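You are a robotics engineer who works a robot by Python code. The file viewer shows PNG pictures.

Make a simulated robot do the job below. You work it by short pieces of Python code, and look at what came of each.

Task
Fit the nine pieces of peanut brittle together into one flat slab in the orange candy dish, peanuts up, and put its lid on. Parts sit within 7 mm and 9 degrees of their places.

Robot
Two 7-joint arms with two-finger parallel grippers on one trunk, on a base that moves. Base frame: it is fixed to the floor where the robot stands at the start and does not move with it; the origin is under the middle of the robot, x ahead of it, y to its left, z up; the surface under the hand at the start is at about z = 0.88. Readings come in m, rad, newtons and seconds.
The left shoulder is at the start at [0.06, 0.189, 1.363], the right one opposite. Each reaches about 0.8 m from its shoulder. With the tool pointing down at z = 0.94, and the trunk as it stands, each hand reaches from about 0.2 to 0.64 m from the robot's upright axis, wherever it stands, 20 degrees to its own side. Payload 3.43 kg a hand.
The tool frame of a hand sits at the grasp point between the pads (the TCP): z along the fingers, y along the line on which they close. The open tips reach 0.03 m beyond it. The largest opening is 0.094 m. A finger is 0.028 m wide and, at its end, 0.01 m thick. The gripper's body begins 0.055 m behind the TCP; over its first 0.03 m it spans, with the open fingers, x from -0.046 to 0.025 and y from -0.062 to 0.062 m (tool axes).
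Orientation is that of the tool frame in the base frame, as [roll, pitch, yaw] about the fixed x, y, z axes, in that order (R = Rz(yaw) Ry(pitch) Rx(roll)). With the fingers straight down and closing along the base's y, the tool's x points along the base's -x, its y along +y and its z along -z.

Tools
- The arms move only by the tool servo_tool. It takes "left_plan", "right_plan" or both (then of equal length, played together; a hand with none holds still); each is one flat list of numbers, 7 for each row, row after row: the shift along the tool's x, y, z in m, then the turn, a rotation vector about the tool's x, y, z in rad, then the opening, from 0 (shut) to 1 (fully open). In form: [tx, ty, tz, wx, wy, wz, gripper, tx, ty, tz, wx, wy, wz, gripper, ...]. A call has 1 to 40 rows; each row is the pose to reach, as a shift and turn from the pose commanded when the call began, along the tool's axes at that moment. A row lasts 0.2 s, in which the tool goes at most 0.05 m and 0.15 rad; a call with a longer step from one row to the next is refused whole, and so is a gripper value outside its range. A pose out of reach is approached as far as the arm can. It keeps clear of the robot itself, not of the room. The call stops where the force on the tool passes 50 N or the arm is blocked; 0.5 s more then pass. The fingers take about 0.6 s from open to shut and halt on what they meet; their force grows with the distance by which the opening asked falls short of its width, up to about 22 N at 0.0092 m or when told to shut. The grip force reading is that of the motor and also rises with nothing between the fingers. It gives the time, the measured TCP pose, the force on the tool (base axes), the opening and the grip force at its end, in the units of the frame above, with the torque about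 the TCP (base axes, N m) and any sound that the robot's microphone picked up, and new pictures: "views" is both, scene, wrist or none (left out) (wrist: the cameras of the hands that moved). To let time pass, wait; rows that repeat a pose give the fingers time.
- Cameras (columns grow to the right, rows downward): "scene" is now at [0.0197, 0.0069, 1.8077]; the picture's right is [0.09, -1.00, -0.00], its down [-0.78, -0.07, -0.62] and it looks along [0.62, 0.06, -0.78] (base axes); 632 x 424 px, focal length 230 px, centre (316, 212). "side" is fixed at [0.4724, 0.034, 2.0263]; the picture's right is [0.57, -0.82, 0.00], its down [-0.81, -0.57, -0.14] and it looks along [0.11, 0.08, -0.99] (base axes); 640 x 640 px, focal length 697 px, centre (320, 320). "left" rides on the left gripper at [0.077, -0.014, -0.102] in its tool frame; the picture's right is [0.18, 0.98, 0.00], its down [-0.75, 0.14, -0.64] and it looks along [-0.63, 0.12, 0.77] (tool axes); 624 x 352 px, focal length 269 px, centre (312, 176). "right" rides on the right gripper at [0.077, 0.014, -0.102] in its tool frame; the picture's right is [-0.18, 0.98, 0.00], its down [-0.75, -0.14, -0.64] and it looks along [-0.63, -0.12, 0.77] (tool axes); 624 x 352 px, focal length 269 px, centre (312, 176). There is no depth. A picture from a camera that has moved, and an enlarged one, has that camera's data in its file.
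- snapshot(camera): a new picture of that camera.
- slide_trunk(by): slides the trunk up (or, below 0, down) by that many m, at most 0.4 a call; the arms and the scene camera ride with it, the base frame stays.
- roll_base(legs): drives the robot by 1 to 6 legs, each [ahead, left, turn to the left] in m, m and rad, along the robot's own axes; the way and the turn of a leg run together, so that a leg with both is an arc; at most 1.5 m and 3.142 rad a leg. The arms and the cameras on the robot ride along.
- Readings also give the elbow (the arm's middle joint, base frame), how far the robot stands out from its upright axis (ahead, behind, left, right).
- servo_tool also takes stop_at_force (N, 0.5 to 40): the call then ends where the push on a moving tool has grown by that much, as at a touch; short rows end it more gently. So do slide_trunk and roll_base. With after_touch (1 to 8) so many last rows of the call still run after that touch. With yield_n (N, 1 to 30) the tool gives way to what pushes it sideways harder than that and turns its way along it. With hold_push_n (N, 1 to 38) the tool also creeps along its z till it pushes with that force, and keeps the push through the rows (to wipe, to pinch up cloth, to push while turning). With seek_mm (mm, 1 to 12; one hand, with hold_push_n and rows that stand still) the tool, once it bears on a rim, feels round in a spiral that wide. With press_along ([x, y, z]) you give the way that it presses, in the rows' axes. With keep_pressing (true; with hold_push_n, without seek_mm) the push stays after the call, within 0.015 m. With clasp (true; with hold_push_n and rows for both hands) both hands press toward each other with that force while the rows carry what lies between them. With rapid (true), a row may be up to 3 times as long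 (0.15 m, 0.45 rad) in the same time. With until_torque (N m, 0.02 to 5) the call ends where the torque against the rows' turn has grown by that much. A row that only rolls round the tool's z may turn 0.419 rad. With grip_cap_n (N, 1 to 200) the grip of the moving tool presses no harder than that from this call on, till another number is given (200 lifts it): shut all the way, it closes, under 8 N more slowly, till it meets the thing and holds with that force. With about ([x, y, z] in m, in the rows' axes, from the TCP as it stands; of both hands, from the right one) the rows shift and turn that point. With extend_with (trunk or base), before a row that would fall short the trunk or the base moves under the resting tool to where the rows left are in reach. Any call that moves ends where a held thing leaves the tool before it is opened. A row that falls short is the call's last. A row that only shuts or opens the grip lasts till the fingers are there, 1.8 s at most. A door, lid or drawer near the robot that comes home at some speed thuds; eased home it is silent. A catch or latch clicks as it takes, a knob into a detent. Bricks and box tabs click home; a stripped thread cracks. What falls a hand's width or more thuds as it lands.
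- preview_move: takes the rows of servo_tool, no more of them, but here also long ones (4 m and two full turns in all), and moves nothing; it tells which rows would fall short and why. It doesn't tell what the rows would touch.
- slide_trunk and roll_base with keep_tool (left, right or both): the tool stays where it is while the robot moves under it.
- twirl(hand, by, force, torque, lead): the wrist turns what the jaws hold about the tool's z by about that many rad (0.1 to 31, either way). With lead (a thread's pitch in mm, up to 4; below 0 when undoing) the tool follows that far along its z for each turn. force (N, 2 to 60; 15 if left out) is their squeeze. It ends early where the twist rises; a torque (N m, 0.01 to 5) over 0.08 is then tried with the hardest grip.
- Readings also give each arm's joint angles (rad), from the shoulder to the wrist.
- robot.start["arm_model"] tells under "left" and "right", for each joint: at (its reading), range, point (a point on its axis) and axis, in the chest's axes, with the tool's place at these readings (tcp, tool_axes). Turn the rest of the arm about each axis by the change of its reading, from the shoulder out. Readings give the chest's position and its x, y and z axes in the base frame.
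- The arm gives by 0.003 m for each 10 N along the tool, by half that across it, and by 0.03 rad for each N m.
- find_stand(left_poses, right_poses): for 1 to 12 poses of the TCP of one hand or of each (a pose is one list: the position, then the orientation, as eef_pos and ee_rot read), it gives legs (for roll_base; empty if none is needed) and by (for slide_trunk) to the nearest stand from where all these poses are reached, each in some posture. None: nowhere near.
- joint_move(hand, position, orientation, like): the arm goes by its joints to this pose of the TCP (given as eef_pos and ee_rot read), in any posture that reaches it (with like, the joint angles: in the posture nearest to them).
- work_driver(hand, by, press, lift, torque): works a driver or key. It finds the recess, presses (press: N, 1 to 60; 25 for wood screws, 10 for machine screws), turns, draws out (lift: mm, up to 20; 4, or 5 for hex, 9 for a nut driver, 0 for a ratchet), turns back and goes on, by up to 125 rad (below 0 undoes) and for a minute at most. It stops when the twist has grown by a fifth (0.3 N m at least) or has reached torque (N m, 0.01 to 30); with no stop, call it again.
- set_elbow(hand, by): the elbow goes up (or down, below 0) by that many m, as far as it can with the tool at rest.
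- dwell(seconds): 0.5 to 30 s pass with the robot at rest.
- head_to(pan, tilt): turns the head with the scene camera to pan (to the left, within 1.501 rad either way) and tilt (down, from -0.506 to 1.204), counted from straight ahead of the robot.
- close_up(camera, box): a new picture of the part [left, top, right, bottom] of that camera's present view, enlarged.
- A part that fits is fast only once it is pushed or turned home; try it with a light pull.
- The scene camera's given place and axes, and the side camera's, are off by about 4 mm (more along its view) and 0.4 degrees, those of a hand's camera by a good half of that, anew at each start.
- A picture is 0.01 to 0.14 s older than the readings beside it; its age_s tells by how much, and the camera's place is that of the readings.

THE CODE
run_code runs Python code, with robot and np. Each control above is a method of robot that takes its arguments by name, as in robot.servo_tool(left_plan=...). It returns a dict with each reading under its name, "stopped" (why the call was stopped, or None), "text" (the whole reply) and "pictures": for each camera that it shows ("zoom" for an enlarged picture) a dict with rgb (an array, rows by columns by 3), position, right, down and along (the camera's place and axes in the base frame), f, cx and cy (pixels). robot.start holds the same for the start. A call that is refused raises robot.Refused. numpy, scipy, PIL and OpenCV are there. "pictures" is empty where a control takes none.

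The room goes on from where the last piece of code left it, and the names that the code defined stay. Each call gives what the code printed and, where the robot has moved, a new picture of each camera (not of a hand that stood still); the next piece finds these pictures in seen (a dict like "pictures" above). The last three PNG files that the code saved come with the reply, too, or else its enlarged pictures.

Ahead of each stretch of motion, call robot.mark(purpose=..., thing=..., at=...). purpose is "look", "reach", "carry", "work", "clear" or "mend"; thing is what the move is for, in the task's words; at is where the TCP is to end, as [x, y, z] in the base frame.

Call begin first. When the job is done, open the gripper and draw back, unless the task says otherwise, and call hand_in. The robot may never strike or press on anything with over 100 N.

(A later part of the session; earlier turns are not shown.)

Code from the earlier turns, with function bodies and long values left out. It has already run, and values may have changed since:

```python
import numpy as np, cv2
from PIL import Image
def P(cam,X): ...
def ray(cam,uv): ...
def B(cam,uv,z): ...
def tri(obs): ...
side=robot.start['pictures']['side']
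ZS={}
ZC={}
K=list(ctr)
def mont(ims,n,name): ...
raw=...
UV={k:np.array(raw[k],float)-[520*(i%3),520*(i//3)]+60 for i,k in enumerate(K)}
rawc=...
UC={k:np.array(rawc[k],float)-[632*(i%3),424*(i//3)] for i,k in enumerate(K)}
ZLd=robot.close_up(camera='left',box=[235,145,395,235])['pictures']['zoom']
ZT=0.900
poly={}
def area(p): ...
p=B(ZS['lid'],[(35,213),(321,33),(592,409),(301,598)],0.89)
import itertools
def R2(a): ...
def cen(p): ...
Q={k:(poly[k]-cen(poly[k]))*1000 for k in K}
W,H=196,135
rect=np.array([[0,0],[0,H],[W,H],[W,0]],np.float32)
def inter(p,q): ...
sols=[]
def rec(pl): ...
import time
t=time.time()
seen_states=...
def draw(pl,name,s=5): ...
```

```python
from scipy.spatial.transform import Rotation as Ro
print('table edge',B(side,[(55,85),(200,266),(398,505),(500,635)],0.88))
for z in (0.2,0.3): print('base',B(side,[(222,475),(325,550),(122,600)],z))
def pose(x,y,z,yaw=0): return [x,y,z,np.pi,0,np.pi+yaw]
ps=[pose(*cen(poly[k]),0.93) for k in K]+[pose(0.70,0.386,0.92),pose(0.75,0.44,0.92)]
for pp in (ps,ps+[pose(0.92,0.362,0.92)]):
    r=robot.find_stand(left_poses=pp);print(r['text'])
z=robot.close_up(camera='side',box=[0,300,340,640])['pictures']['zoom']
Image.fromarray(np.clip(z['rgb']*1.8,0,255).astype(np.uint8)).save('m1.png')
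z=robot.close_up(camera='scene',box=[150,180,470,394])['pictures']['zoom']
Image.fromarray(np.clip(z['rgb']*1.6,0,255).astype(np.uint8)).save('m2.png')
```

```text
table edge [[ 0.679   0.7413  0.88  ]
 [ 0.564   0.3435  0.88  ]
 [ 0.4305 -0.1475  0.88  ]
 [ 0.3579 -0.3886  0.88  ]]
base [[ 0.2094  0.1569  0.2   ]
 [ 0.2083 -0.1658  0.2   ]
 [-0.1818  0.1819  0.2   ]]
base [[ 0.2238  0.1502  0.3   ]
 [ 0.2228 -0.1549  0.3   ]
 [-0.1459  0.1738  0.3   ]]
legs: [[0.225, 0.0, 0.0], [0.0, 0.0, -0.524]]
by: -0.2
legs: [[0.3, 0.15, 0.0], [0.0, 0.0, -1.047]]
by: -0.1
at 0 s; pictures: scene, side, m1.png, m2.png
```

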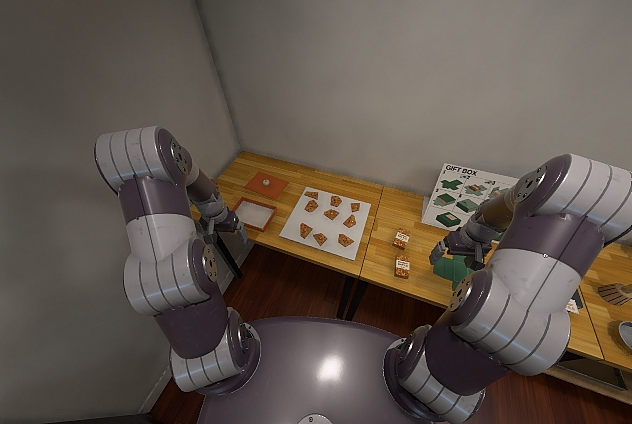

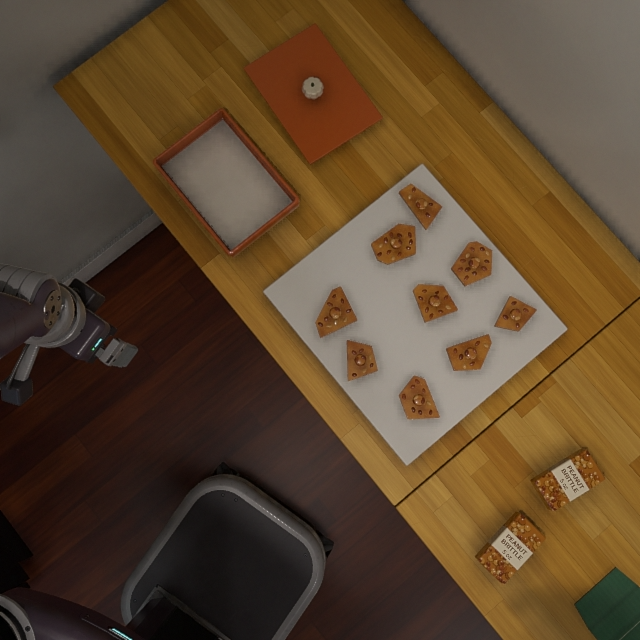

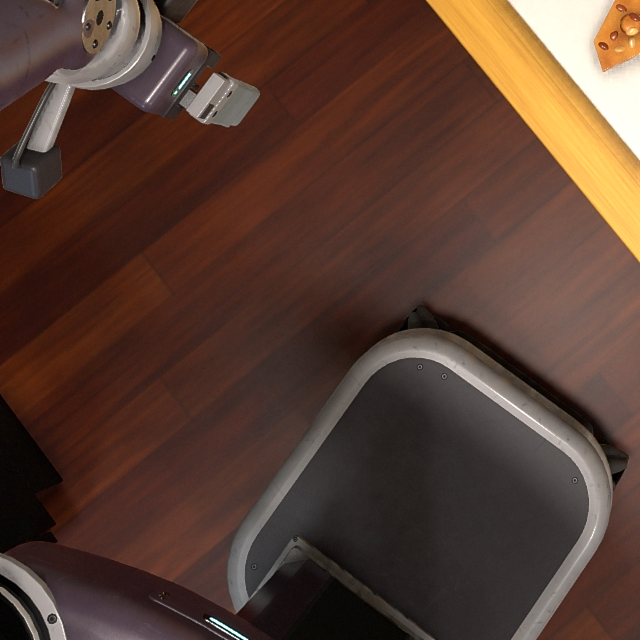

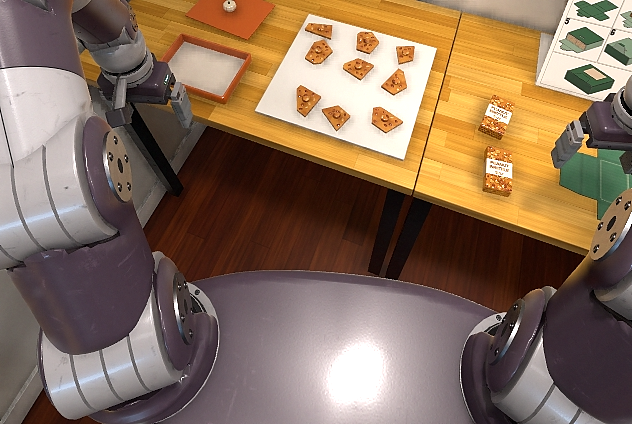

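```python
SZ={'side':(640,640),'scene':(632,424),'left':(624,352),'right':(624,352)}
def zoom_at(name,cam,pts,margin=1.25,maxz=8):
    uv=P(cam,pts);w,h=SZ[name];lo,hi=uv.min(0),uv.max(0);c=(lo+hi)/2
    if not(0<c[0]<w and 0<c[1]<h) or ((np.asarray(pts)-cam['position'])@cam['along']).min()<0.02: return None
    s=min(1,max((hi-lo)[0]*margin/w,(hi-lo)[1]*margin/h,1/maxz))
    bw,bh=int(round(w*s)),int(round(h*s))
    l=int(np.clip(c[0]-bw/2,0,w-bw));t=int(np.clip(c[1]-bh/2,0,h-bh))
    return robot.close_up(camera=name,box=[l,t,l+bw,t+bh])['pictures']['zoom']
def up3(p,z): return np.c_[p,np.full(len(p),z)]
L0={}
left0=robot.start['pictures']['left']
for k in 'GHFE': L0[k]=zoom_at('left',left0,up3(poly[k],0.895),1.6)
print('legs',B(z,[(368,274),(380,276),(386,278),(398,281),(178,195)],0))
th=-0.8;tgt=np.array([0.26,0.12])
leg=R2(-th/2)@tgt/(np.sin(th/2)/(th/2));print(leg)
legs=B(z,[(368,274),(380,276),(386,278),(398,281)],0)[:,:2]
for s in np.linspace(0.2,1,5):
    t=th*s;p=R2(t/2)@leg*s*np.sin(t/2)/(t/2)
    print(s,p,((legs-p)@R2(t)).round(3).tolist())
mont([L0[k]['rgb'] for k in 'GHFE'],2,'m1.png')
```

```text
legs [[ 0.4755 -0.1003  0.    ]
 [ 0.4726 -0.1448  0.    ]
 [ 0.4678 -0.167   0.    ]
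 [ 0.4615 -0.2112  0.    ]
 [ 0.7091  0.6932  0.    ]]
[0.198  0.2175]
0.2 [0.0429 0.0402] [[0.449, -0.07], [0.454, -0.114], [0.452, -0.137], [0.453, -0.181]]
0.4 [0.0917 0.073 ] [[0.419, -0.044], [0.43, -0.087], [0.433, -0.11], [0.44, -0.153]]
0.6000000000000001 [0.145  0.0976] [[0.385, -0.023], [0.403, -0.064], [0.408, -0.086], [0.423, -0.128]]
0.8 [0.2016 0.1134] [[0.347, -0.008], [0.372, -0.045], [0.381, -0.066], [0.402, -0.105]]
1.0 [0.26 0.12] [[0.308, 0.001], [0.338, -0.032], [0.351, -0.051], [0.378, -0.086]]
at 0 s; pictures: m1.png
```

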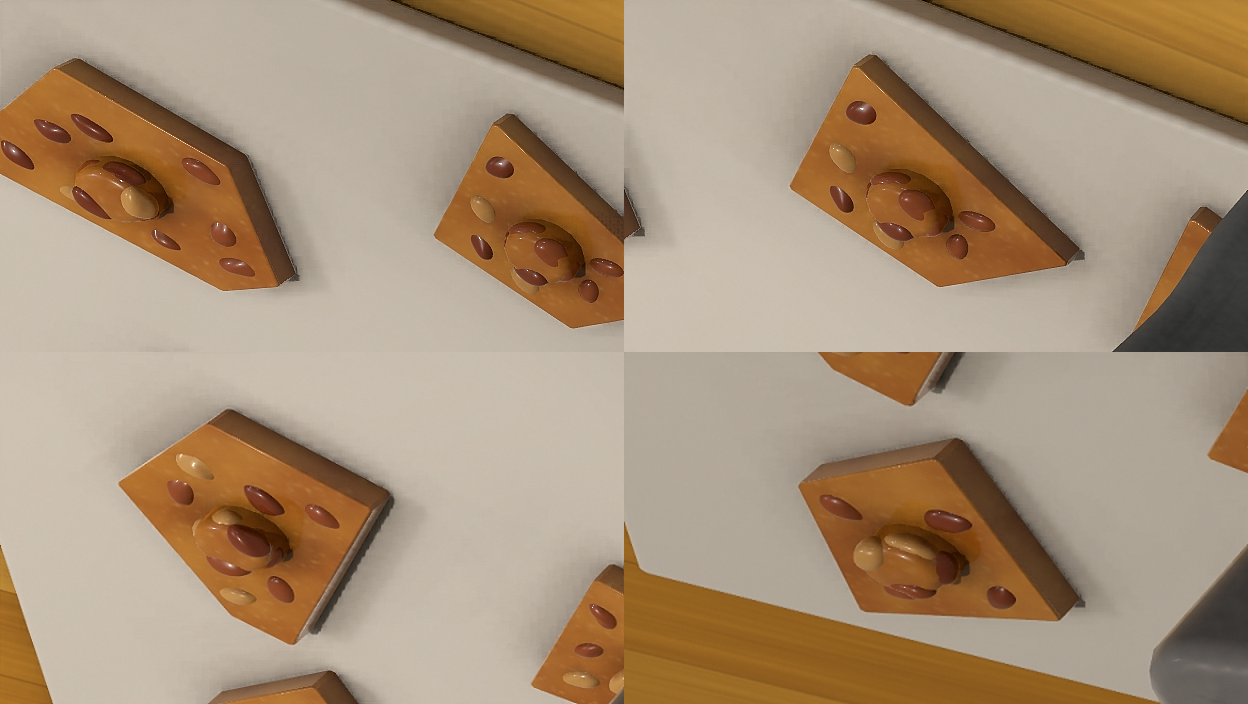

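```python
th=-0.8;tgt=np.array([0.25,0.13])
leg=R2(-th/2)@tgt/(np.sin(th/2)/(th/2))
at=tgt+R2(th)@[0.397,0.331]
robot.mark(purpose='reach',thing='pieces of peanut brittle',at=[float(at[0]),float(at[1]),1.176])
r=robot.roll_base(legs=[[float(leg[0]),float(leg[1]),th]]);print(r['text']);last=r
```

```text
clock: 3.0
left_eef_pos: [0.7644, 0.0803, 1.1765]
left_ee_rot: [-3.139, -0.004, 2.346]
left_contact_force: [0.0, 0.5, -0.2]
left_moment: [-0.02, -0.01, 0.02]
left_width: 0.094
left_finger_force: 0.1
left_joint angles: [0.401, 0.475, 0.232, 1.927, -0.002, 0.508, -0.401]
left_elbow: [0.6136, 0.1416, 1.6019]
right_eef_pos: [0.2416, -0.3928, 1.1934]
right_ee_rot: [3.141, -0.004, 2.349]
right_contact_force: [-0.1, 0.6, 0.9]
right_moment: [0.01, 0.01, 0.03]
right_width: 0.094
right_finger_force: 0.2
right_joint angles: [0.541, 0.339, 0.375, 1.862, 0.0, 0.565, -0.541]
right_elbow: [0.1959, -0.2234, 1.6084]
trunk travel left (down, up): [-0.935, 0.055]
robot x, y, heading: [0.2482, 0.1333, -0.795]
stands out: [0.45, 0.264, 0.394, 0.434]
chest position: [0.2521, 0.1287, 1.3622]
chest axes: [[0.7017, -0.7125, -0.002], [0.7125, 0.7017, -0.0003], [0.0016, -0.0012, 1.0]]
head pan, tilt: [0.093, 0.895]
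at 3 s; pictures: scene, right, left, side
```

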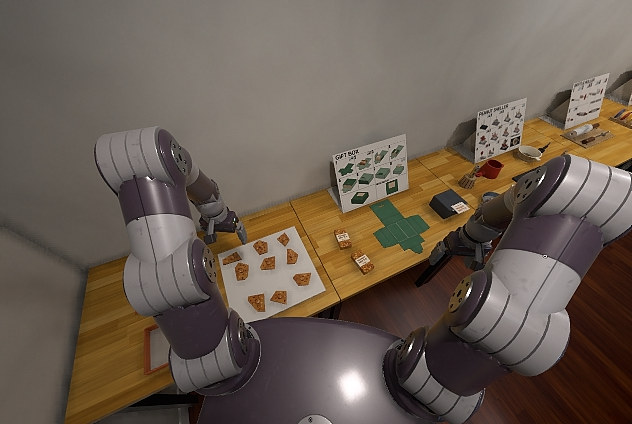

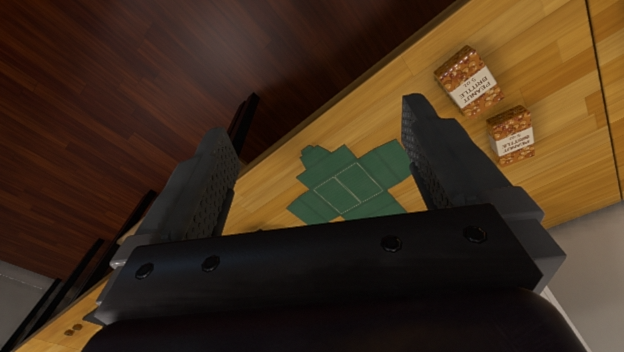

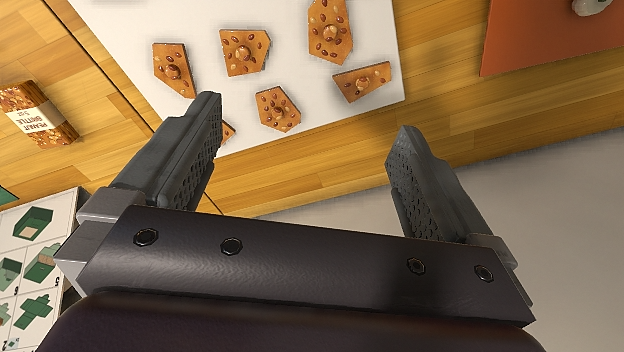

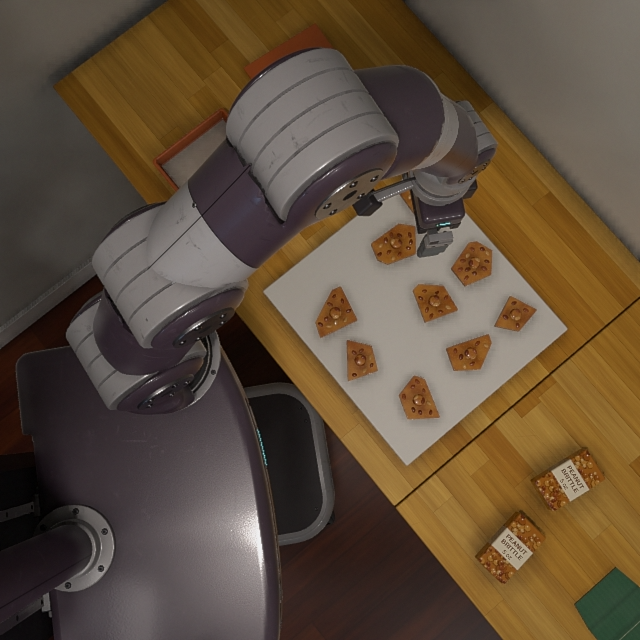

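```python
left1=seen['left'];scene1=seen['scene']
print({a:b for a,b in left1.items() if a!='rgb'})
L1={k:zoom_at('left',left1,up3(poly[k],0.895),1.3) for k in 'ABCDF'}
C1={k:zoom_at('scene',scene1,up3(poly[k],0.895),1.3,maxz=10) for k in K}
from scipy.ndimage import map_coordinates,gaussian_filter,gaussian_filter1d
from scipy.optimize import least_squares
def chroma(cam):
    if 'ch' not in cam:
        a=cam['rgb'].astype(np.float32);cam['ch']=gaussian_filter(a[...,0]-a[...,2],0.7)
    return cam['ch']
def overlay(cam,polys,c2=None,s=1,cols=None):
    im=cv2.resize(cam['rgb'],None,fx=s,fy=s,interpolation=cv2.INTER_CUBIC)
    for i,p in enumerate(polys):
        uv=P(c2 or cam,p)*s-0.5
        cv2.polylines(im,[np.round(uv*16).astype(np.int32)],True,(cols[i] if cols else (0,255,0)),1,cv2.LINE_AA,4)
    return im
mont([overlay(L1[k],[up3(poly[k],0.9)]) for k in 'ABCDF']+[np.repeat(np.clip(chroma(L1['D'])*2,0,255).astype(np.uint8)[...,None],3,2)],2,'m1.png')
mont([overlay(C1[k],[up3(poly[k],0.9)])[:,100:-100] for k in K],3,'m2.png')
```

```text
{'position': array([0.6974, 0.1255, 1.2781]), 'right': array([0.5711, 0.8209, 0.0019]), 'down': array([ 0.6304, -0.4399,  0.6397]), 'along': array([ 0.5259, -0.3642, -0.7687]), 'f': 269.4, 'cx': 312.0, 'cy': 176.0, 'age_s': 0.02}
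at 3 s; pictures: m1.png, m2.png
```

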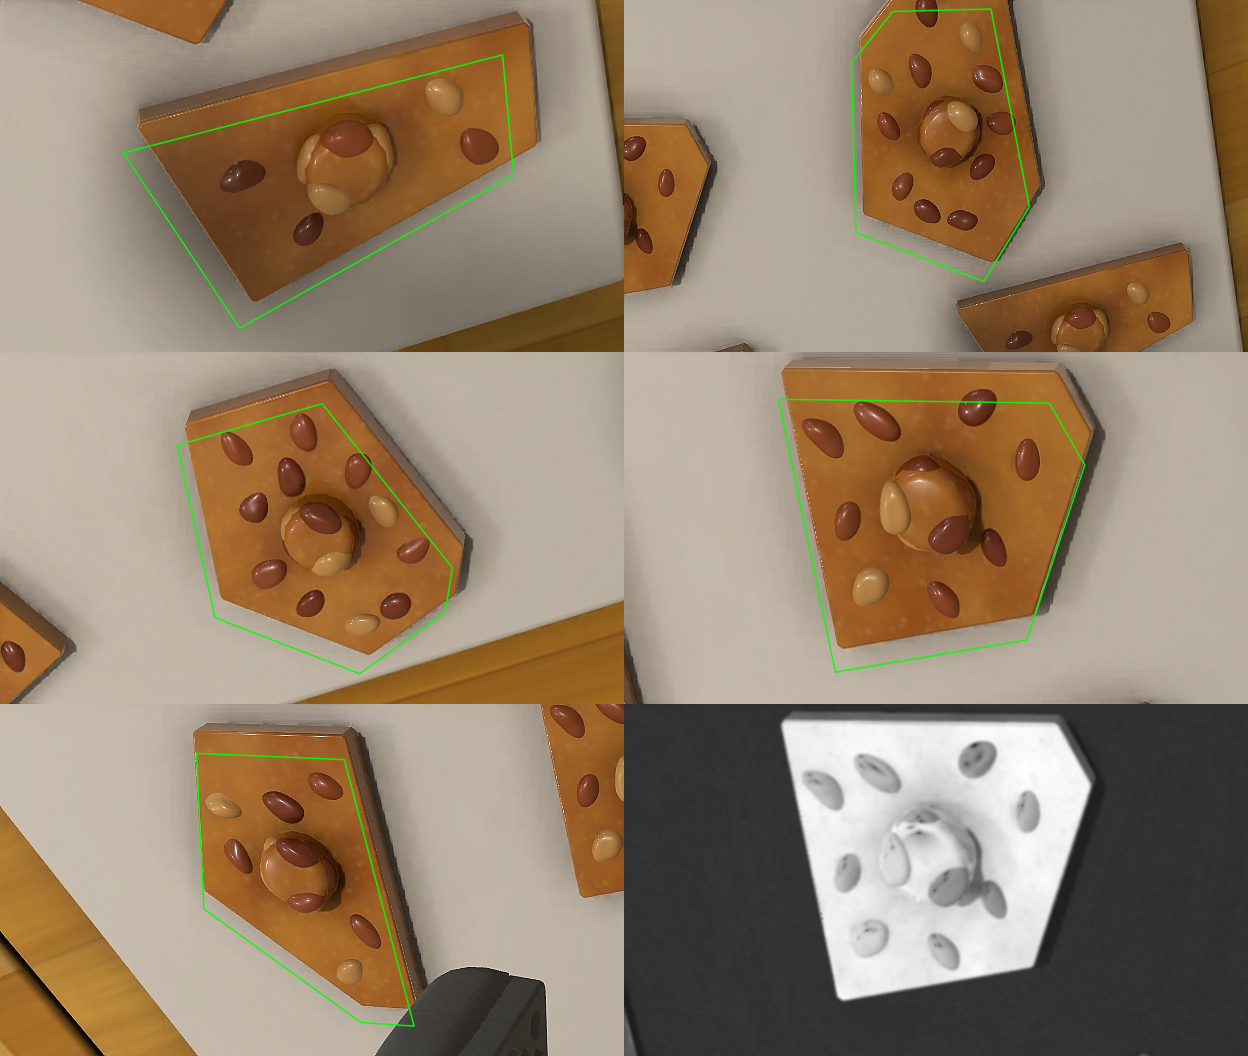

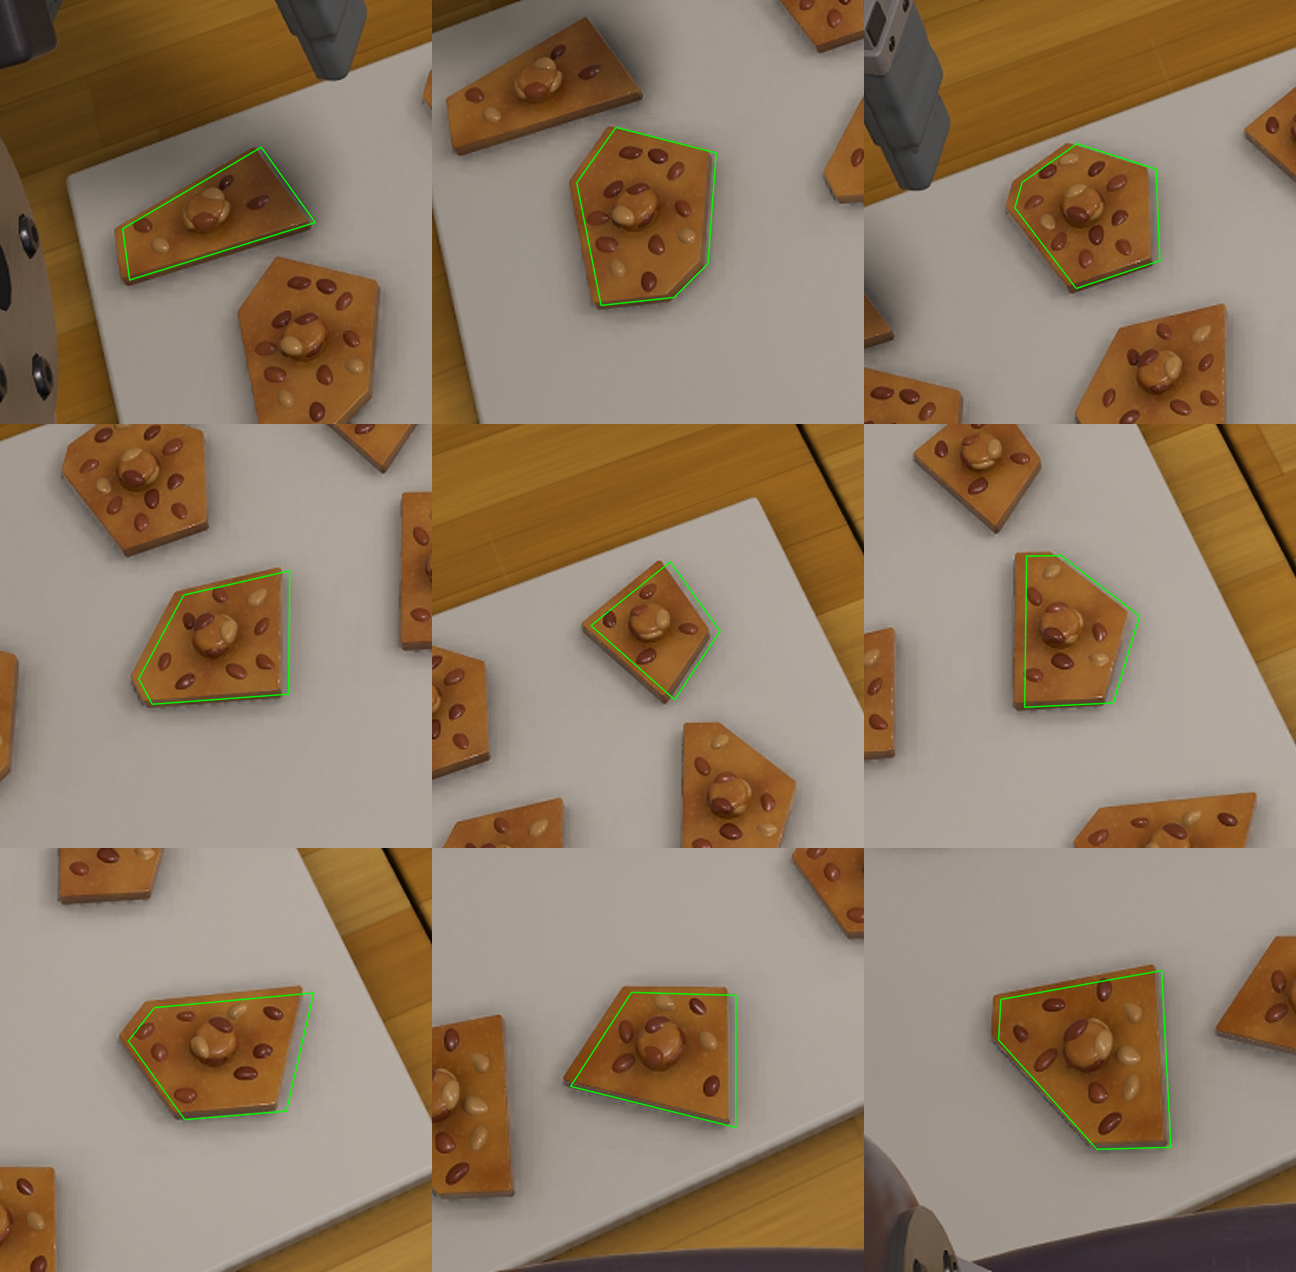

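```python
def camR(c): 
    M=np.c_[c['right'],c['down'],c['along']];u,_,vt=np.linalg.svd(M);return u@vt
def adj(c,d):
    R=camR(c);R2_=R@Ro.from_rotvec(d[3:6]).as_matrix()
    return dict(position=c['position']+R@d[:3],right=R2_[:,0],down=R2_[:,1],along=R2_[:,2],f=c['f'],cx=c['cx'],cy=c['cy'])
def samp(im,uv): return map_coordinates(im,[uv[...,1]-0.5,uv[...,0]-0.5],order=1,mode='constant',cval=np.nan)
def coarse(cam,uv,rng=45):
    ch=chroma(cam);m=np.zeros(ch.shape,np.float32);cv2.fillPoly(m,[np.round(uv).astype(np.int32)],1)
    lv=np.median(ch[m>0]);sc=np.where(ch>0.72*lv,1,-1).astype(np.float32)
    sc=cv2.morphologyEx(sc,cv2.MORPH_CLOSE,np.ones((5,5)))
    pad=cv2.copyMakeBorder(sc,rng,rng,rng,rng,cv2.BORDER_CONSTANT,value=0.9)
    res=cv2.matchTemplate(pad,m,cv2.TM_CCORR);i,j=np.unravel_index(res.argmax(),res.shape)
    return np.array([j-rng,i-rng])
def edgepts(cam,uv,w=7,n=24,thr=0.4,ming=3.5):
    ch=chroma(cam);c=uv.mean(0);out=[]
    s=np.arange(-w,w+.01,0.25)
    for i in range(len(uv)):
        a,b=uv[i],uv[(i+1)%len(uv)];d=(b-a)/np.linalg.norm(b-a);nn=np.array([d[1],-d[0]])
        if nn@(a-c)<0: nn=-nn
        T=[];O=[]
        for t in np.linspace(0.1,0.9,n):
            p=a+t*(b-a);pr=np.mean([samp(ch,p+o*d+s[:,None]*nn) for o in(-1,0,1)],0)
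            if np.isnan(pr).any() or pr[:4].mean()<55: continue
            g=-gaussian_filter1d(pr,2,order=1)*4
            if g.max()<ming: continue
            pk=[j for j in range(1,len(s)-1) if g[j]>=g[j-1] and g[j]>g[j+1] and g[j]>thr*g.max()]
            if pk: T.append(t);O.append(s[pk[0]])
        if len(T)<7: continue
        T=np.array(T);O=np.array(O);best=None
        for p_,q_ in itertools.combinations(range(len(T)),2):
            if q_-p_<3: continue
            k_=(O[q_]-O[p_])/(T[q_]-T[p_]);inl=np.abs(O-O[p_]-k_*(T-T[p_]))<0.7
            if best is None or inl.sum()>best.sum(): best=inl
        if best.sum()<max(7,0.55*len(T)): continue
        co=np.polyfit(T[best],O[best],1)
        for t in (T[best].min(),T[best].max()): out.append((i,a+t*(b-a)+np.polyval(co,t)*nn))
    return out
views=[('side','s0',ZS),('scene','c0',ZC),('scene','c1',C1),('left','l0',L0),('left','l1',L1)]
OBS=[]
for mt,vid,D in views:
    for k in K:
        if k not in D: continue
        cam=D[k];uv=P(cam,up3(poly[k],0.9))
        if vid=='c0': uv=UC[k]
        elif vid!='s0': uv=uv+coarse(cam,uv)
        e=edgepts(cam,uv,w=8)
        OBS.append(dict(mt=mt,vid=vid,k=k,cam=cam,e=e))
print([(o['vid'],o['k'],len(o['e'])//2) for o in OBS])
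def lineres(c,V,e):
    uv=P(c,V);idx=np.array([i for i,_ in e]);pt=np.array([p for _,p in e])
    a=uv[idx];b=uv[(idx+1)%len(uv)];d=b-a;d/=np.linalg.norm(d,axis=1)[:,None]
    dep=(V.mean(0)-c['position'])@c['along']
    return ((pt-a)[:,0]*d[:,1]-(pt-a)[:,1]*d[:,0])*dep/c['f']
PRI={'side':[.003,.003,.006,.005,.005,.005],'scene':[.003,.003,.006,.005,.005,.005],'left':[.002,.002,.003,.003,.003,.003]}
def BA(OBS,S0=None):
    vids=sorted({o['vid'] for o in OBS}-{'s0'})
    S={'z':np.array([0.9]),**{k:poly[k].ravel().copy() for k in K},**{m:np.zeros(6) for m in PRI},**{v:np.zeros(6) for v in vids}}
    if S0: S.update({k:v for k,v in S0.items() if k in S})
    keys=list(S);ofs=np.cumsum([0]+[len(S[k]) for k in keys])
    un=lambda x:{k:x[ofs[i]:ofs[i+1]] for i,k in enumerate(keys)}
    def f(x,det=False):
        s=un(x);r=[]
        for o in OBS:
            if not o['e']: continue
            c=adj(o['cam'],s[o['mt']]+s.get(o['vid'],0))
            r.append(lineres(c,up3(s[o['k']].reshape(-1,2),s['z'][0]),o['e'])/0.0002)
            if det and np.abs(r[-1]).max()>2.2: print(o['vid'],o['k'],(r[-1]*0.2).round(2))
        if det: print('rms mm',np.sqrt(np.mean(np.concatenate(r)**2))*0.2)
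        r=[np.sign(q)*np.sqrt(2*(np.sqrt(1+q*q)-1)) for q in r]
        for m in PRI: r.append(s[m]/PRI[m])
        for v in vids: r.append(s[v]/np.array([.0007]*3+[.0015]*3))
        return np.concatenate(r)
    so=least_squares(f,np.concatenate([S[k] for k in keys]),x_scale=0.001,max_nfev=15)
    f(so.x,True);sd=un(np.sqrt(np.diag(np.linalg.inv(so.jac.T@so.jac))))
    s=un(so.x)
    for k in ['z']+list(PRI)+vids: print(k,(s[k]*1000).round(1),'+-',(sd[k]*1000).round(1))
    return s
t=time.time();S=BA(OBS);print(time.time()-t)
def reobs():
    for o in OBS:
        c=adj(o['cam'],S[o['mt']]+S.get(o['vid'],0));o['e']=edgepts(o['cam'],P(c,up3(S[o['k']].reshape(-1,2),S['z'][0])),w=4)
reobs();S=BA(OBS,S)
```

```text
[('s0', 'A', 4), ('s0', 'B', 6), ('s0', 'C', 6), ('s0', 'D', 5), ('s0', 'E', 4), ('s0', 'F', 5), ('s0', 'G', 5), ('s0', 'H', 4), ('s0', 'I', 5), ('c0', 'A', 4), ('c0', 'B', 6), ('c0', 'C', 6), ('c0', 'D', 5), ('c0', 'E', 4), ('c0', 'F', 5), ('c0', 'G', 5), ('c0', 'H', 4), ('c0', 'I', 5), ('c1', 'A', 4), ('c1', 'B', 6), ('c1', 'C', 6), ('c1', 'D', 5), ('c1', 'E', 4), ('c1', 'F', 5), ('c1', 'G', 5), ('c1', 'H', 4), ('c1', 'I', 5), ('l0', 'E', 4), ('l0', 'F', 5), ('l0', 'G', 5), ('l0', 'H', 4), ('l1', 'A', 4), ('l1', 'B', 4), ('l1', 'C', 6), ('l1', 'D', 5), ('l1', 'F', 5)]
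rms mm 0.05776961055742167
z [903.4] +- [3.]
side [ 0.2  0.3 -1.3  0.7 -3.4 -3. ] +- [2.2 2.1 2.8 2.1 2.1 2.1]
scene [ 2.1  3.  -8.2  1.   0.8  2.6] +- [1.3 1.5 2.4 1.3 1.8 1.9]
left [-0.6  0.7  1.3 -3.9 -0.6  0.2] +- [1.7 1.5 2.2 1.5 1.8 1.8]
c0 [-0.   0.   0.1  0.3 -0.5  0.3] +- [0.6 0.6 0.6 1.1 1.1 1.1]
c1 [ 0.1  0.2 -0.2 -0.2  0.5 -0.1] +- [0.6 0.6 0.6 1.1 1.1 1.1]
l0 [-0.2 -0.   0.3 -0.7  0.6  0.6] +- [0.6 0.6 0.6 1.3 1.2 1.1]
l1 [ 0.1  0.1 -0.2 -0.3 -0.8 -0.6] +- [0.6 0.6 0.6 1.3 1.2 1.1]
5.189901351928711
l0 G [-0.07 -0.05 -0.01  0.1   0.05  0.01  0.11 -0.48 -0.02  0.  ]
rms mm 0.0609607160113238
z [903.5] +- [3.]
side [-0.1  0.2 -1.2  0.5 -3.2 -3. ] +- [2.2 2.1 2.8 2.1 2.1 2.1]
scene [ 2.1  3.  -8.2  1.   0.9  2.5] +- [1.3 1.5 2.4 1.3 1.8 1.9]
left [-0.7  0.7  1.2 -3.8 -0.8  0.1] +- [1.7 1.5 2.2 1.5 1.7 1.8]
c0 [-0.  -0.   0.   0.2 -0.4  0.3] +- [0.6 0.6 0.6 1.1 1.1 1.1]
c1 [ 0.2  0.2 -0.2 -0.2  0.5 -0.1] +- [0.6 0.6 0.6 1.1 1.1 1.1]
l0 [-0.3 -0.1  0.3 -0.7  0.7  0.7] +- [0.6 0.6 0.6 1.3 1.2 1.1]
l1 [ 0.2  0.1 -0.2 -0.3 -0.9 -0.6] +- [0.6 0.6 0.6 1.3 1.2 1.1]
at 3 s; pictures: none, as the robot has not moved
```

```python
def cc(cam,mt,vid=None): return adj(cam,S[mt]+S.get(vid,0))
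def update_shapes():
    global poly,ZT,Q,CEN
    ZT=S['z'][0];poly={k:S[k].reshape(-1,2) for k in K};CEN={k:cen(poly[k]) for k in K};Q={k:(poly[k]-CEN[k])*1000 for k in K}
update_shapes()
sol=sols[0]
pairs=[];border=[]
for k in K:
    p=sol[k]
    for i in range(len(p)):
        a,b=p[i],p[(i+1)%len(p)];fd=False
        for m in K:
            if m==k: continue
            q=sol[m]
            for j in range(len(q)):
                if np.linalg.norm(q[j]-b)<4.5 and np.linalg.norm(q[(j+1)%len(q)]-a)<4.5:
                    fd=True
                    if k<m: pairs.append((k,i,m,j))
        if not fd:
            mid=(a+b)/2;border.append((k,i,int(np.argmin([abs(mid[0]),abs(mid[0]-W),abs(mid[1]),abs(mid[1]-H)]))))
print(pairs,border)
def rigid(a,b):
    ca,cb=a.mean(0),b.mean(0);M=(a-ca).T@(b-cb);th=np.arctan2(M[0,1]-M[1,0],M[0,0]+M[1,1]);return np.r_[cb-R2(th)@ca,th]
def put(k,x): return Q[k]@R2(x[2]).T+x[:2]
def grow(p,g):
    e=np.roll(p,-1,0)-p;e/=np.linalg.norm(e,axis=1)[:,None];n=np.c_[-e[:,1],e[:,0]];n0=np.roll(n,1,0)
    return p+g*(n+n0)/(1+(n*n0).sum(1))[:,None]
def fs(x):
    g,w,h=x[-3:];pl={k:grow(put(k,x[3*i:3*i+3]),g) for i,k in enumerate(K)};r=[]
    for k,i,m,j in pairs:
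        p,q=pl[k],pl[m];r+=list(p[i]-q[(j+1)%len(q)])+list(p[(i+1)%len(p)]-q[j])
    for k,i,s in border:
        for v in (pl[k][i],pl[k][(i+1)%len(pl[k])]): r.append([v[0]+w/2,v[0]-w/2,v[1]+h/2,v[1]-h/2][s])
    return np.array(r)
x0=np.r_[np.concatenate([rigid(Q[k],sol[k]-[W/2,H/2]) for k in K]),0.5,W,H]
so=least_squares(fs,x0);print('g,w,h',so.x[-3:],'rms',np.sqrt(np.mean(so.fun**2)),np.abs(so.fun).max())
NOM={k:so.x[3*i:3*i+3] for i,k in enumerate(K)}
for k in K: print(k,NOM[k][:2].round(1),np.degrees(NOM[k][2]).round(1),CEN[k])
def circ(c,r,z,n=40): a=np.linspace(0,2*np.pi,n,endpoint=False);return np.c_[c[0]+r*np.cos(a),c[1]+r*np.sin(a),np.full(n,z)]
ims=[]
for D,mt,vid,k in [(L0,'left','l0','E'),(L0,'left','l0','F'),(L0,'left','l0','H'),(L1,'left','l1','A')]:
    ims.append(overlay(D[k],[up3(poly[k],ZT),up3(poly[k],ZT-0.008),circ(CEN[k],0.009,ZT),circ(CEN[k],0.009,ZT+0.010)],cc(D[k],mt,vid),s=2,cols=[(0,255,0),(0,0,255),(0,255,255),(255,255,0)])[:,200:1100])
mont(ims,2,'m1.png')
```

```text
[('A', 1, 'G', 1), ('A', 2, 'B', 3), ('B', 0, 'D', 4), ('B', 1, 'I', 2), ('B', 4, 'G', 0), ('B', 5, 'C', 2), ('C', 0, 'H', 2), ('C', 1, 'D', 0), ('C', 3, 'G', 4), ('C', 4, 'E', 1), ('D', 1, 'H', 1), ('D', 2, 'F', 2), ('D', 3, 'I', 3), ('E', 2, 'G', 3), ('F', 1, 'I', 4), ('F', 3, 'H', 0)] [('A', 0, 0), ('A', 3, 2), ('B', 2, 2), ('C', 5, 3), ('E', 0, 3), ('E', 3, 0), ('F', 0, 1), ('F', 4, 3), ('G', 2, 0), ('H', 3, 3), ('I', 0, 1), ('I', 1, 2)]
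g,w,h [  0.9139 199.2049 139.3832] rms 0.06994908451240799 0.1993515181383163
A [-59.4 -51.2] 110.2 [0.8553 0.1014]
B [ -0.8 -36.1] -35.3 [0.7755 0.0976]
C [-26.5  34.2] -71.9 [ 0.8222 -0.0256]
D [39.4 -2.4] 71.6 [ 0.7318 -0.0074]
E [-77.7  44.2] 83.6 [ 0.7894 -0.128 ]
F [78.2 35.5] -53.6 [ 0.694  -0.1027]
G [-69.3  -8.8] -38.2 [ 0.5841 -0.0762]
H [24.9 48.3] -36.6 [0.5833 0.0366]
I [ 70.7 -42.9] 29.1 [0.6228 0.1133]
at 3 s; pictures: m1.png
```

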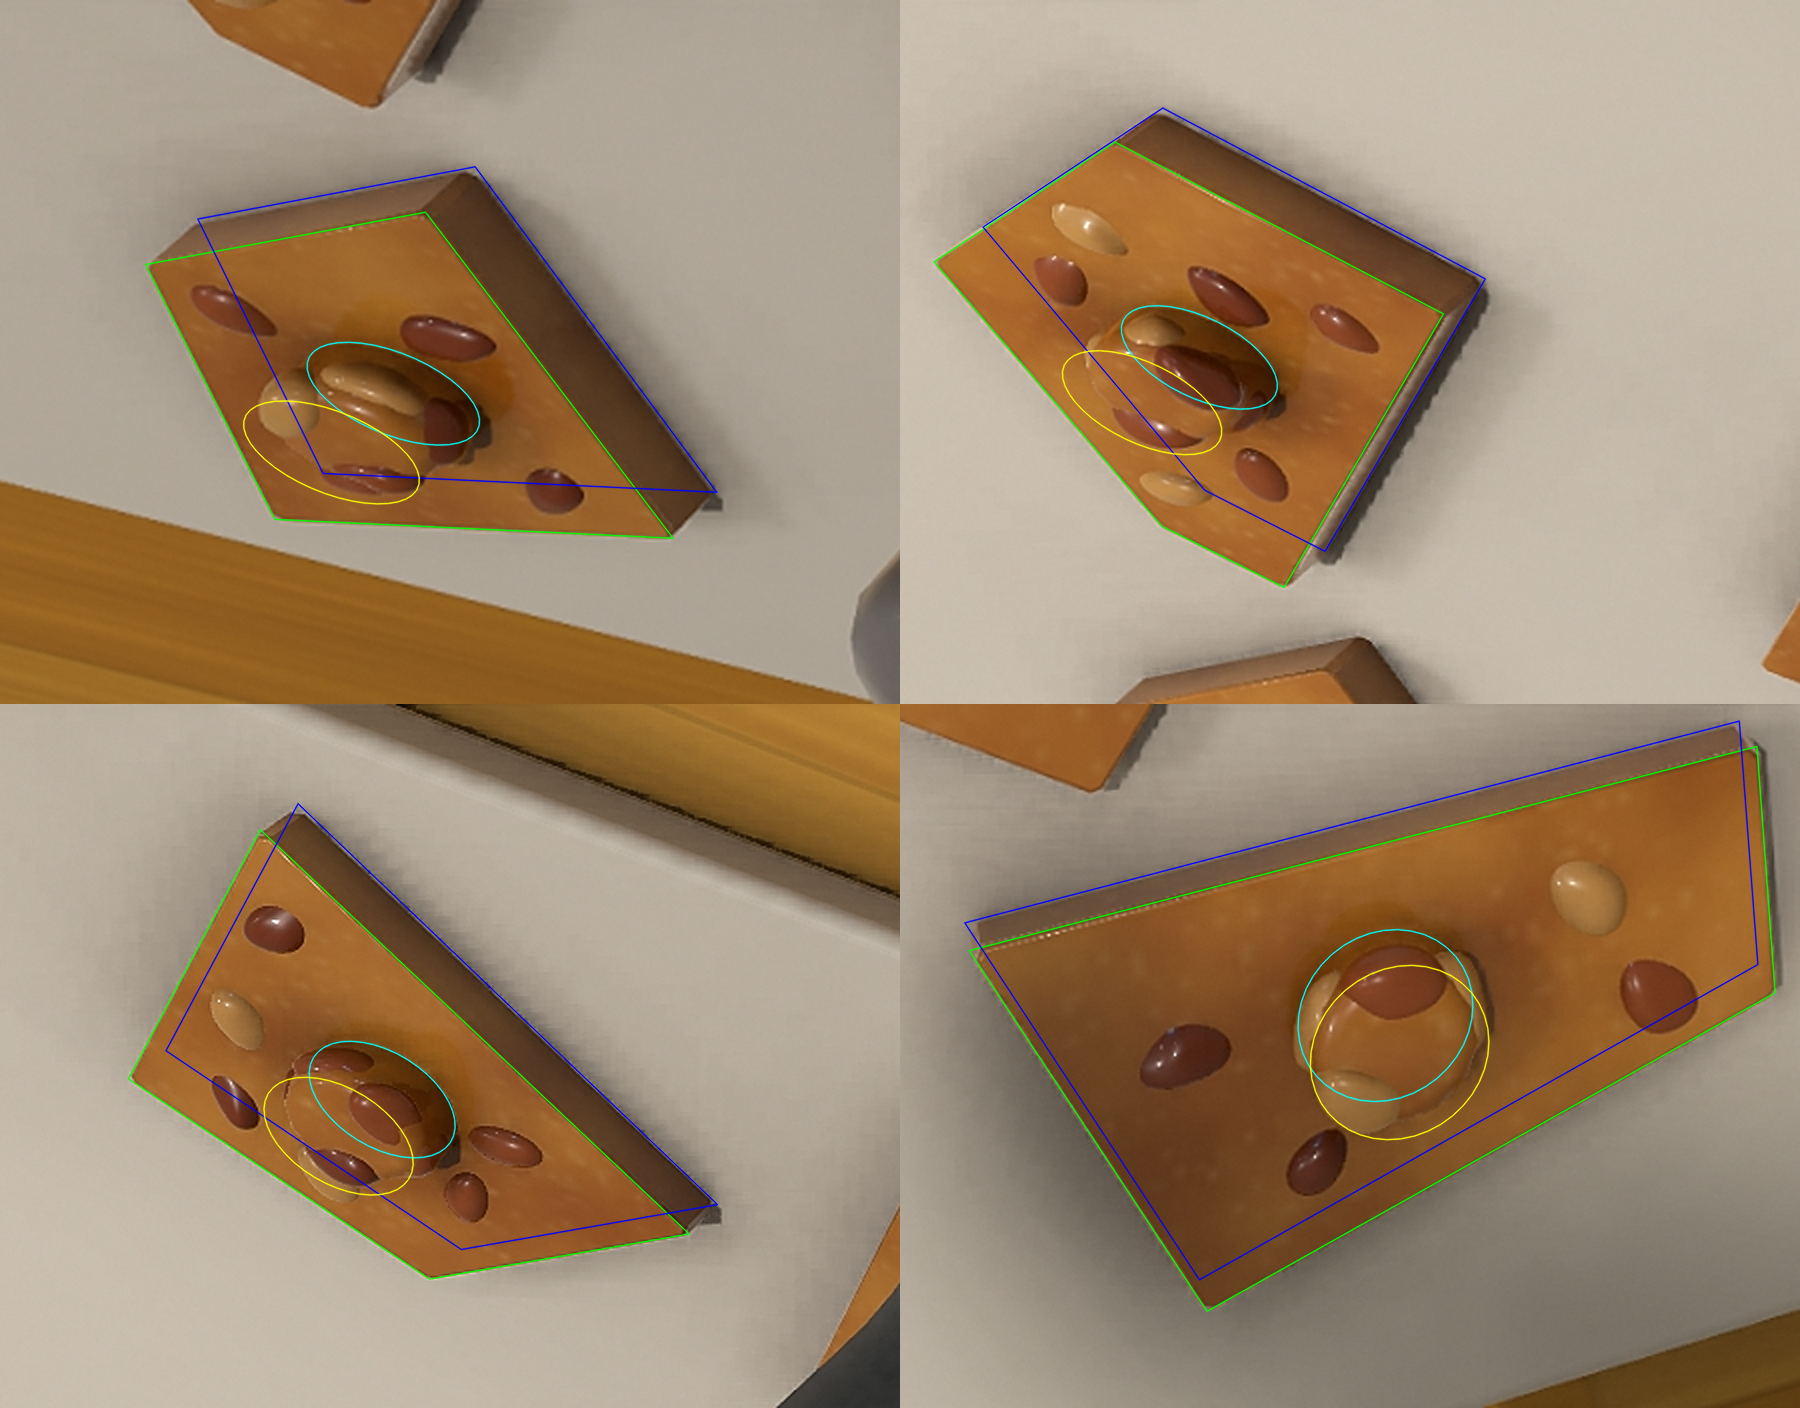

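```python
def redness(cam):
    if 'rd' not in cam:
        a=gaussian_filter(cam['rgb'].astype(np.float32),(0.7,0.7,0));cam['rd']=(a[...,0]-1.25*a[...,1])
    return cam['rd']
# dish: x,y,th,W,H,zf,zr,wall,rr
def dish_lines(d,c):
    x,y,th,Wd,Hd,zf,zr,wl,rr=d;out=[];ctr_=np.array([x,y])
    for s in range(4):
        n=R2(th+s*np.pi/2)@[1,0];t=np.array([-n[1],n[0]]);h,l=(Wd/2,Hd/2) if s%2==0 else (Hd/2,Wd/2)
        cn=(c['position'][:2]-ctr_)@n;cz=c['position'][2]
        def tang(u,z,sg):
            v=np.array([u-cn,z-cz]);v/=np.linalg.norm(v);p=np.array([-v[1],v[0]])*sg;return u+rr*p[0],z+rr*p[1]
        mk=lambda u,z:np.array([[*(ctr_+n*u-t*(l-0.008)),z],[*(ctr_+n*u+t*(l-0.008)),z]])
        if cn<h-0.01: out.append((('floor',s),mk(h,zf),n,+1))
        else: out.append((('floor',s),mk(*tang(h+rr,zr-rr,-1)),n,+1))
        if cn<h-0.01: out.append((('out',s),mk(*tang(h+wl-rr,zr-rr,1)),n,-1))
    return out
def findline(cam,c,Lw,n3,sg,w=8,img=None,n=40,ming=2.0,minpts=8,ok=None):
    img=redness(cam) if img is None else img
    ts=np.linspace(0,1,n);X=Lw[0]+ts[:,None]*(Lw[1]-Lw[0]);X=X[(X-c['position'])@c['along']>0.03]
    if len(X)<minpts: return None
    uv=P(c,X);d=uv[-1]-uv[0];d/=np.linalg.norm(d);nn=np.array([d[1],-d[0]])
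    if nn@(P(c,X[len(X)//2]+0.001*np.r_[n3,0])-uv[len(X)//2])<0: nn=-nn
    s=np.arange(-w,w+.01,0.25);T=[];O=[]
    for p in uv:
        if ok is not None and not ok(p): continue
        pr=np.mean([samp(img,p+o*d+s[:,None]*nn) for o in(-1.5,0,1.5)],0)
        if np.isnan(pr).any(): continue
        g=sg*gaussian_filter1d(pr,2,order=1)*4;j=g.argmax()
        if g[j]>ming and 0<j<len(s)-1: T.append((p-uv[0])@d);O.append(s[j])
    if len(T)<minpts: return None
    T=np.array(T);O=np.array(O);best=None
    for p_,q_ in itertools.combinations(range(len(T)),2):
        if q_-p_<3: continue
        k_=(O[q_]-O[p_])/(T[q_]-T[p_]);inl=np.abs(O-O[p_]-k_*(T-T[p_]))<0.6
        if best is None or inl.sum()>best.sum(): best=inl
    if best.sum()<max(minpts,0.5*len(T)): return None
    co=np.polyfit(T[best],O[best],1)
    return np.array([uv[0]+t*d+np.polyval(co,t)*nn for t in (T[best].min(),T[best].max())])
def segres(c,Lw,pts):
    r=ray(c,pts);d=Lw[1]-Lw[0];m=np.cross(r,d);m/=np.linalg.norm(m,axis=1)[:,None]
    return m@(Lw[0]-c['position'])
cs,csn,cl=cc(ZS['dish'],'side'),cc(ZC['dish'],'scene','c0'),cc(ZLd,'left','l0')
print('floor corner',tri([(cs,(299,70)),(csn,(215,79))]))
print('rim near right',tri([(cs,(330,596)),(csn,(408,357)),(cl,(342/2,152/2))]))
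print('rim far right',tri([(cs,(590,388)),(csn,(539,147)),(cl,(144/2,540/2))]))
print('rim near left',tri([(cs,(35,238)),(cl,(1098/2,433/2))]))
p=B(cs,[(37,238),(294,39),(589,388),(330,595)],0.912);print(p.mean(0))
DISH=np.array([*p.mean(0)[:2],np.arctan2(*(p[2]-p[1])[1::-1]),0.2,0.14,0.888,0.914,0.006,0.003])
DV=[(ZS['dish'],'side','s0'),(ZC['dish'],'scene','c0'),(ZLd,'left','l0')]
for w in (9,5,3):
    DO=[]
    for cam,mt,vid in DV:
        c=cc(cam,mt,vid)
        for key,Lw,n,sg in dish_lines(DISH,c):
            pts=findline(cam,c,Lw,n,sg,w)
            if pts is not None: DO.append((cam,mt,vid,key,pts))
    def fd(d):
        r=[]
        for cam,mt,vid,key,pts in DO:
            c=cc(cam,mt,vid);r+=list(segres(c,{k:L for k,L,_,_ in dish_lines(d,c)}[key],pts)/0.0002)
        return np.r_[r,(d[8]-0.003)/0.0005]
    so=least_squares(fd,DISH,x_scale=0.001,loss='soft_l1');DISH=so.x;print(DISH,len(DO),(so.fun*0.2).round(2))
ims=[]
for cam,mt,vid in DV:
    c=cc(cam,mt,vid);im=overlay(cam,[L for _,L,_,_ in dish_lines(DISH,c)],c);ims.append(np.pad(im,((0,640-im.shape[0]),(0,0),(0,0))))
mont(ims,3,'m1.png')
cs,csn=cc(ZS['lid'],'side'),cc(ZC['lid'],'scene','c0')
for a,b in zip([(35,213),(321,33),(592,408),(301,596),(310,275)],[(44,243),(224,52),(580,181),(414,385),(302,161)]): print('lid',tri([(cs,a),(csn,b)]))
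```

```text
floor corner (array([0.7896, 0.4646, 0.8904]), [array([0.8, 0.4]), array([-0.7, -0.1])])
rim near right (array([0.6078, 0.3125, 0.9123]), [array([-0.3, -0.4]), array([0.1, 0.1]), array([-0.4, -0.1])])
rim far right (array([0.74  , 0.2758, 0.9146]), [array([-0.8,  0.3]), array([ 0.3, -2. ]), array([ 0.1, -1.5])])
rim near left (array([0.6605, 0.5042, 0.9125]), [array([-1.9, -1.2]), array([-1.8, -0.6])])
[0.7008 0.3896 0.912 ]
Traceback (most recent call last):
  File "code12", line 64, in <module>
    so=least_squares(fd,DISH,x_scale=0.001,loss='soft_l1');DISH=so.x;print(DISH,len(DO),(so.fun*0.2).round(2))
  File "code12", line 62, in fd
    c=cc(cam,mt,vid);r+=list(segres(c,{k:L for k,L,_,_ in dish_lines(d,c)}[key],pts)/0.0002)
                                      ~~~~~~~~~~~~~~~~~~~~~~~~~~~~~~~~~~~~^^^^^
KeyError: ('out', 1)
at 3 s; pictures: none, as the robot has not moved
```

```python
def dish_lines(d,c):
    x,y,th,Wd,Hd,zf,zr,wl,rr=d;out=[];ctr_=np.array([x,y])
    for s in range(4):
        n=R2(th+s*np.pi/2)@[1,0];t=np.array([-n[1],n[0]]);h,l=(Wd/2,Hd/2) if s%2==0 else (Hd/2,Wd/2)
        cn=(c['position'][:2]-ctr_)@n;cz=c['position'][2]
        def tang(u,z,sg):
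            v=np.array([u-cn,z-cz]);v/=np.linalg.norm(v);p=np.array([-v[1],v[0]])*sg;return u+rr*p[0],z+rr*p[1]
        mk=lambda u,z:np.array([[*(ctr_+n*u-t*(l-0.008)),z],[*(ctr_+n*u+t*(l-0.008)),z]])
        if cn<h: out.append((('floor',s),mk(h,zf),n,+1))
        else: out.append((('floor',s),mk(*tang(h+rr,zr-rr,-1)),n,+1))
        if cn<h+wl: out.append((('out',s),mk(*tang(h+wl-rr,zr-rr,1)),n,-1))
    return out
p=B(cc(ZS['dish'],'side'),[(37,238),(294,39),(589,388),(330,595)],0.912)
DISH=np.array([*p.mean(0)[:2],np.arctan2(*(p[2]-p[1])[1::-1]),0.2,0.14,0.890,0.915,0.006,0.003]);print(DISH)
ims=[]
for cam,mt,vid in DV:
    c=cc(cam,mt,vid);im=overlay(cam,[L for _,L,_,_ in dish_lines(DISH,c)],c,s=2);ims.append(im)
Image.fromarray(ims[0]).save('m1.png');Image.fromarray(ims[1]).save('m2.png');Image.fromarray(ims[2]).save('m3.png')
cs,csn=cc(ZS['lid'],'side'),cc(ZC['lid'],'scene','c0')
for a,b in zip([(35,213),(321,33),(592,408),(301,596),(310,275)],[(44,243),(224,52),(580,181),(414,385),(302,161)]): print('lid',tri([(cs,a),(csn,b)]))
```

```text
[ 0.7008  0.3896 -1.8413  0.2     0.14    0.89    0.915   0.006   0.003 ]
lid (array([0.8863, 0.4908, 0.8895]), [array([0., 0.]), array([-0.1, -0. ])])
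lid (array([1.0248, 0.4365, 0.8925]), [array([-0.1, -0.1]), array([0.1, 0. ])])
lid (array([0.9522, 0.2424, 0.8882]), [array([0.8, 0.5]), array([-0.8, -0.1])])
lid (array([0.8105, 0.2956, 0.8914]), [array([0.5, 0.3]), array([-0.5, -0. ])])
lid (array([0.9176, 0.3662, 0.924 ]), [array([0., 0.]), array([-0., -0.])])
at 3 s; pictures: m1.png, m2.png, m3.png
```

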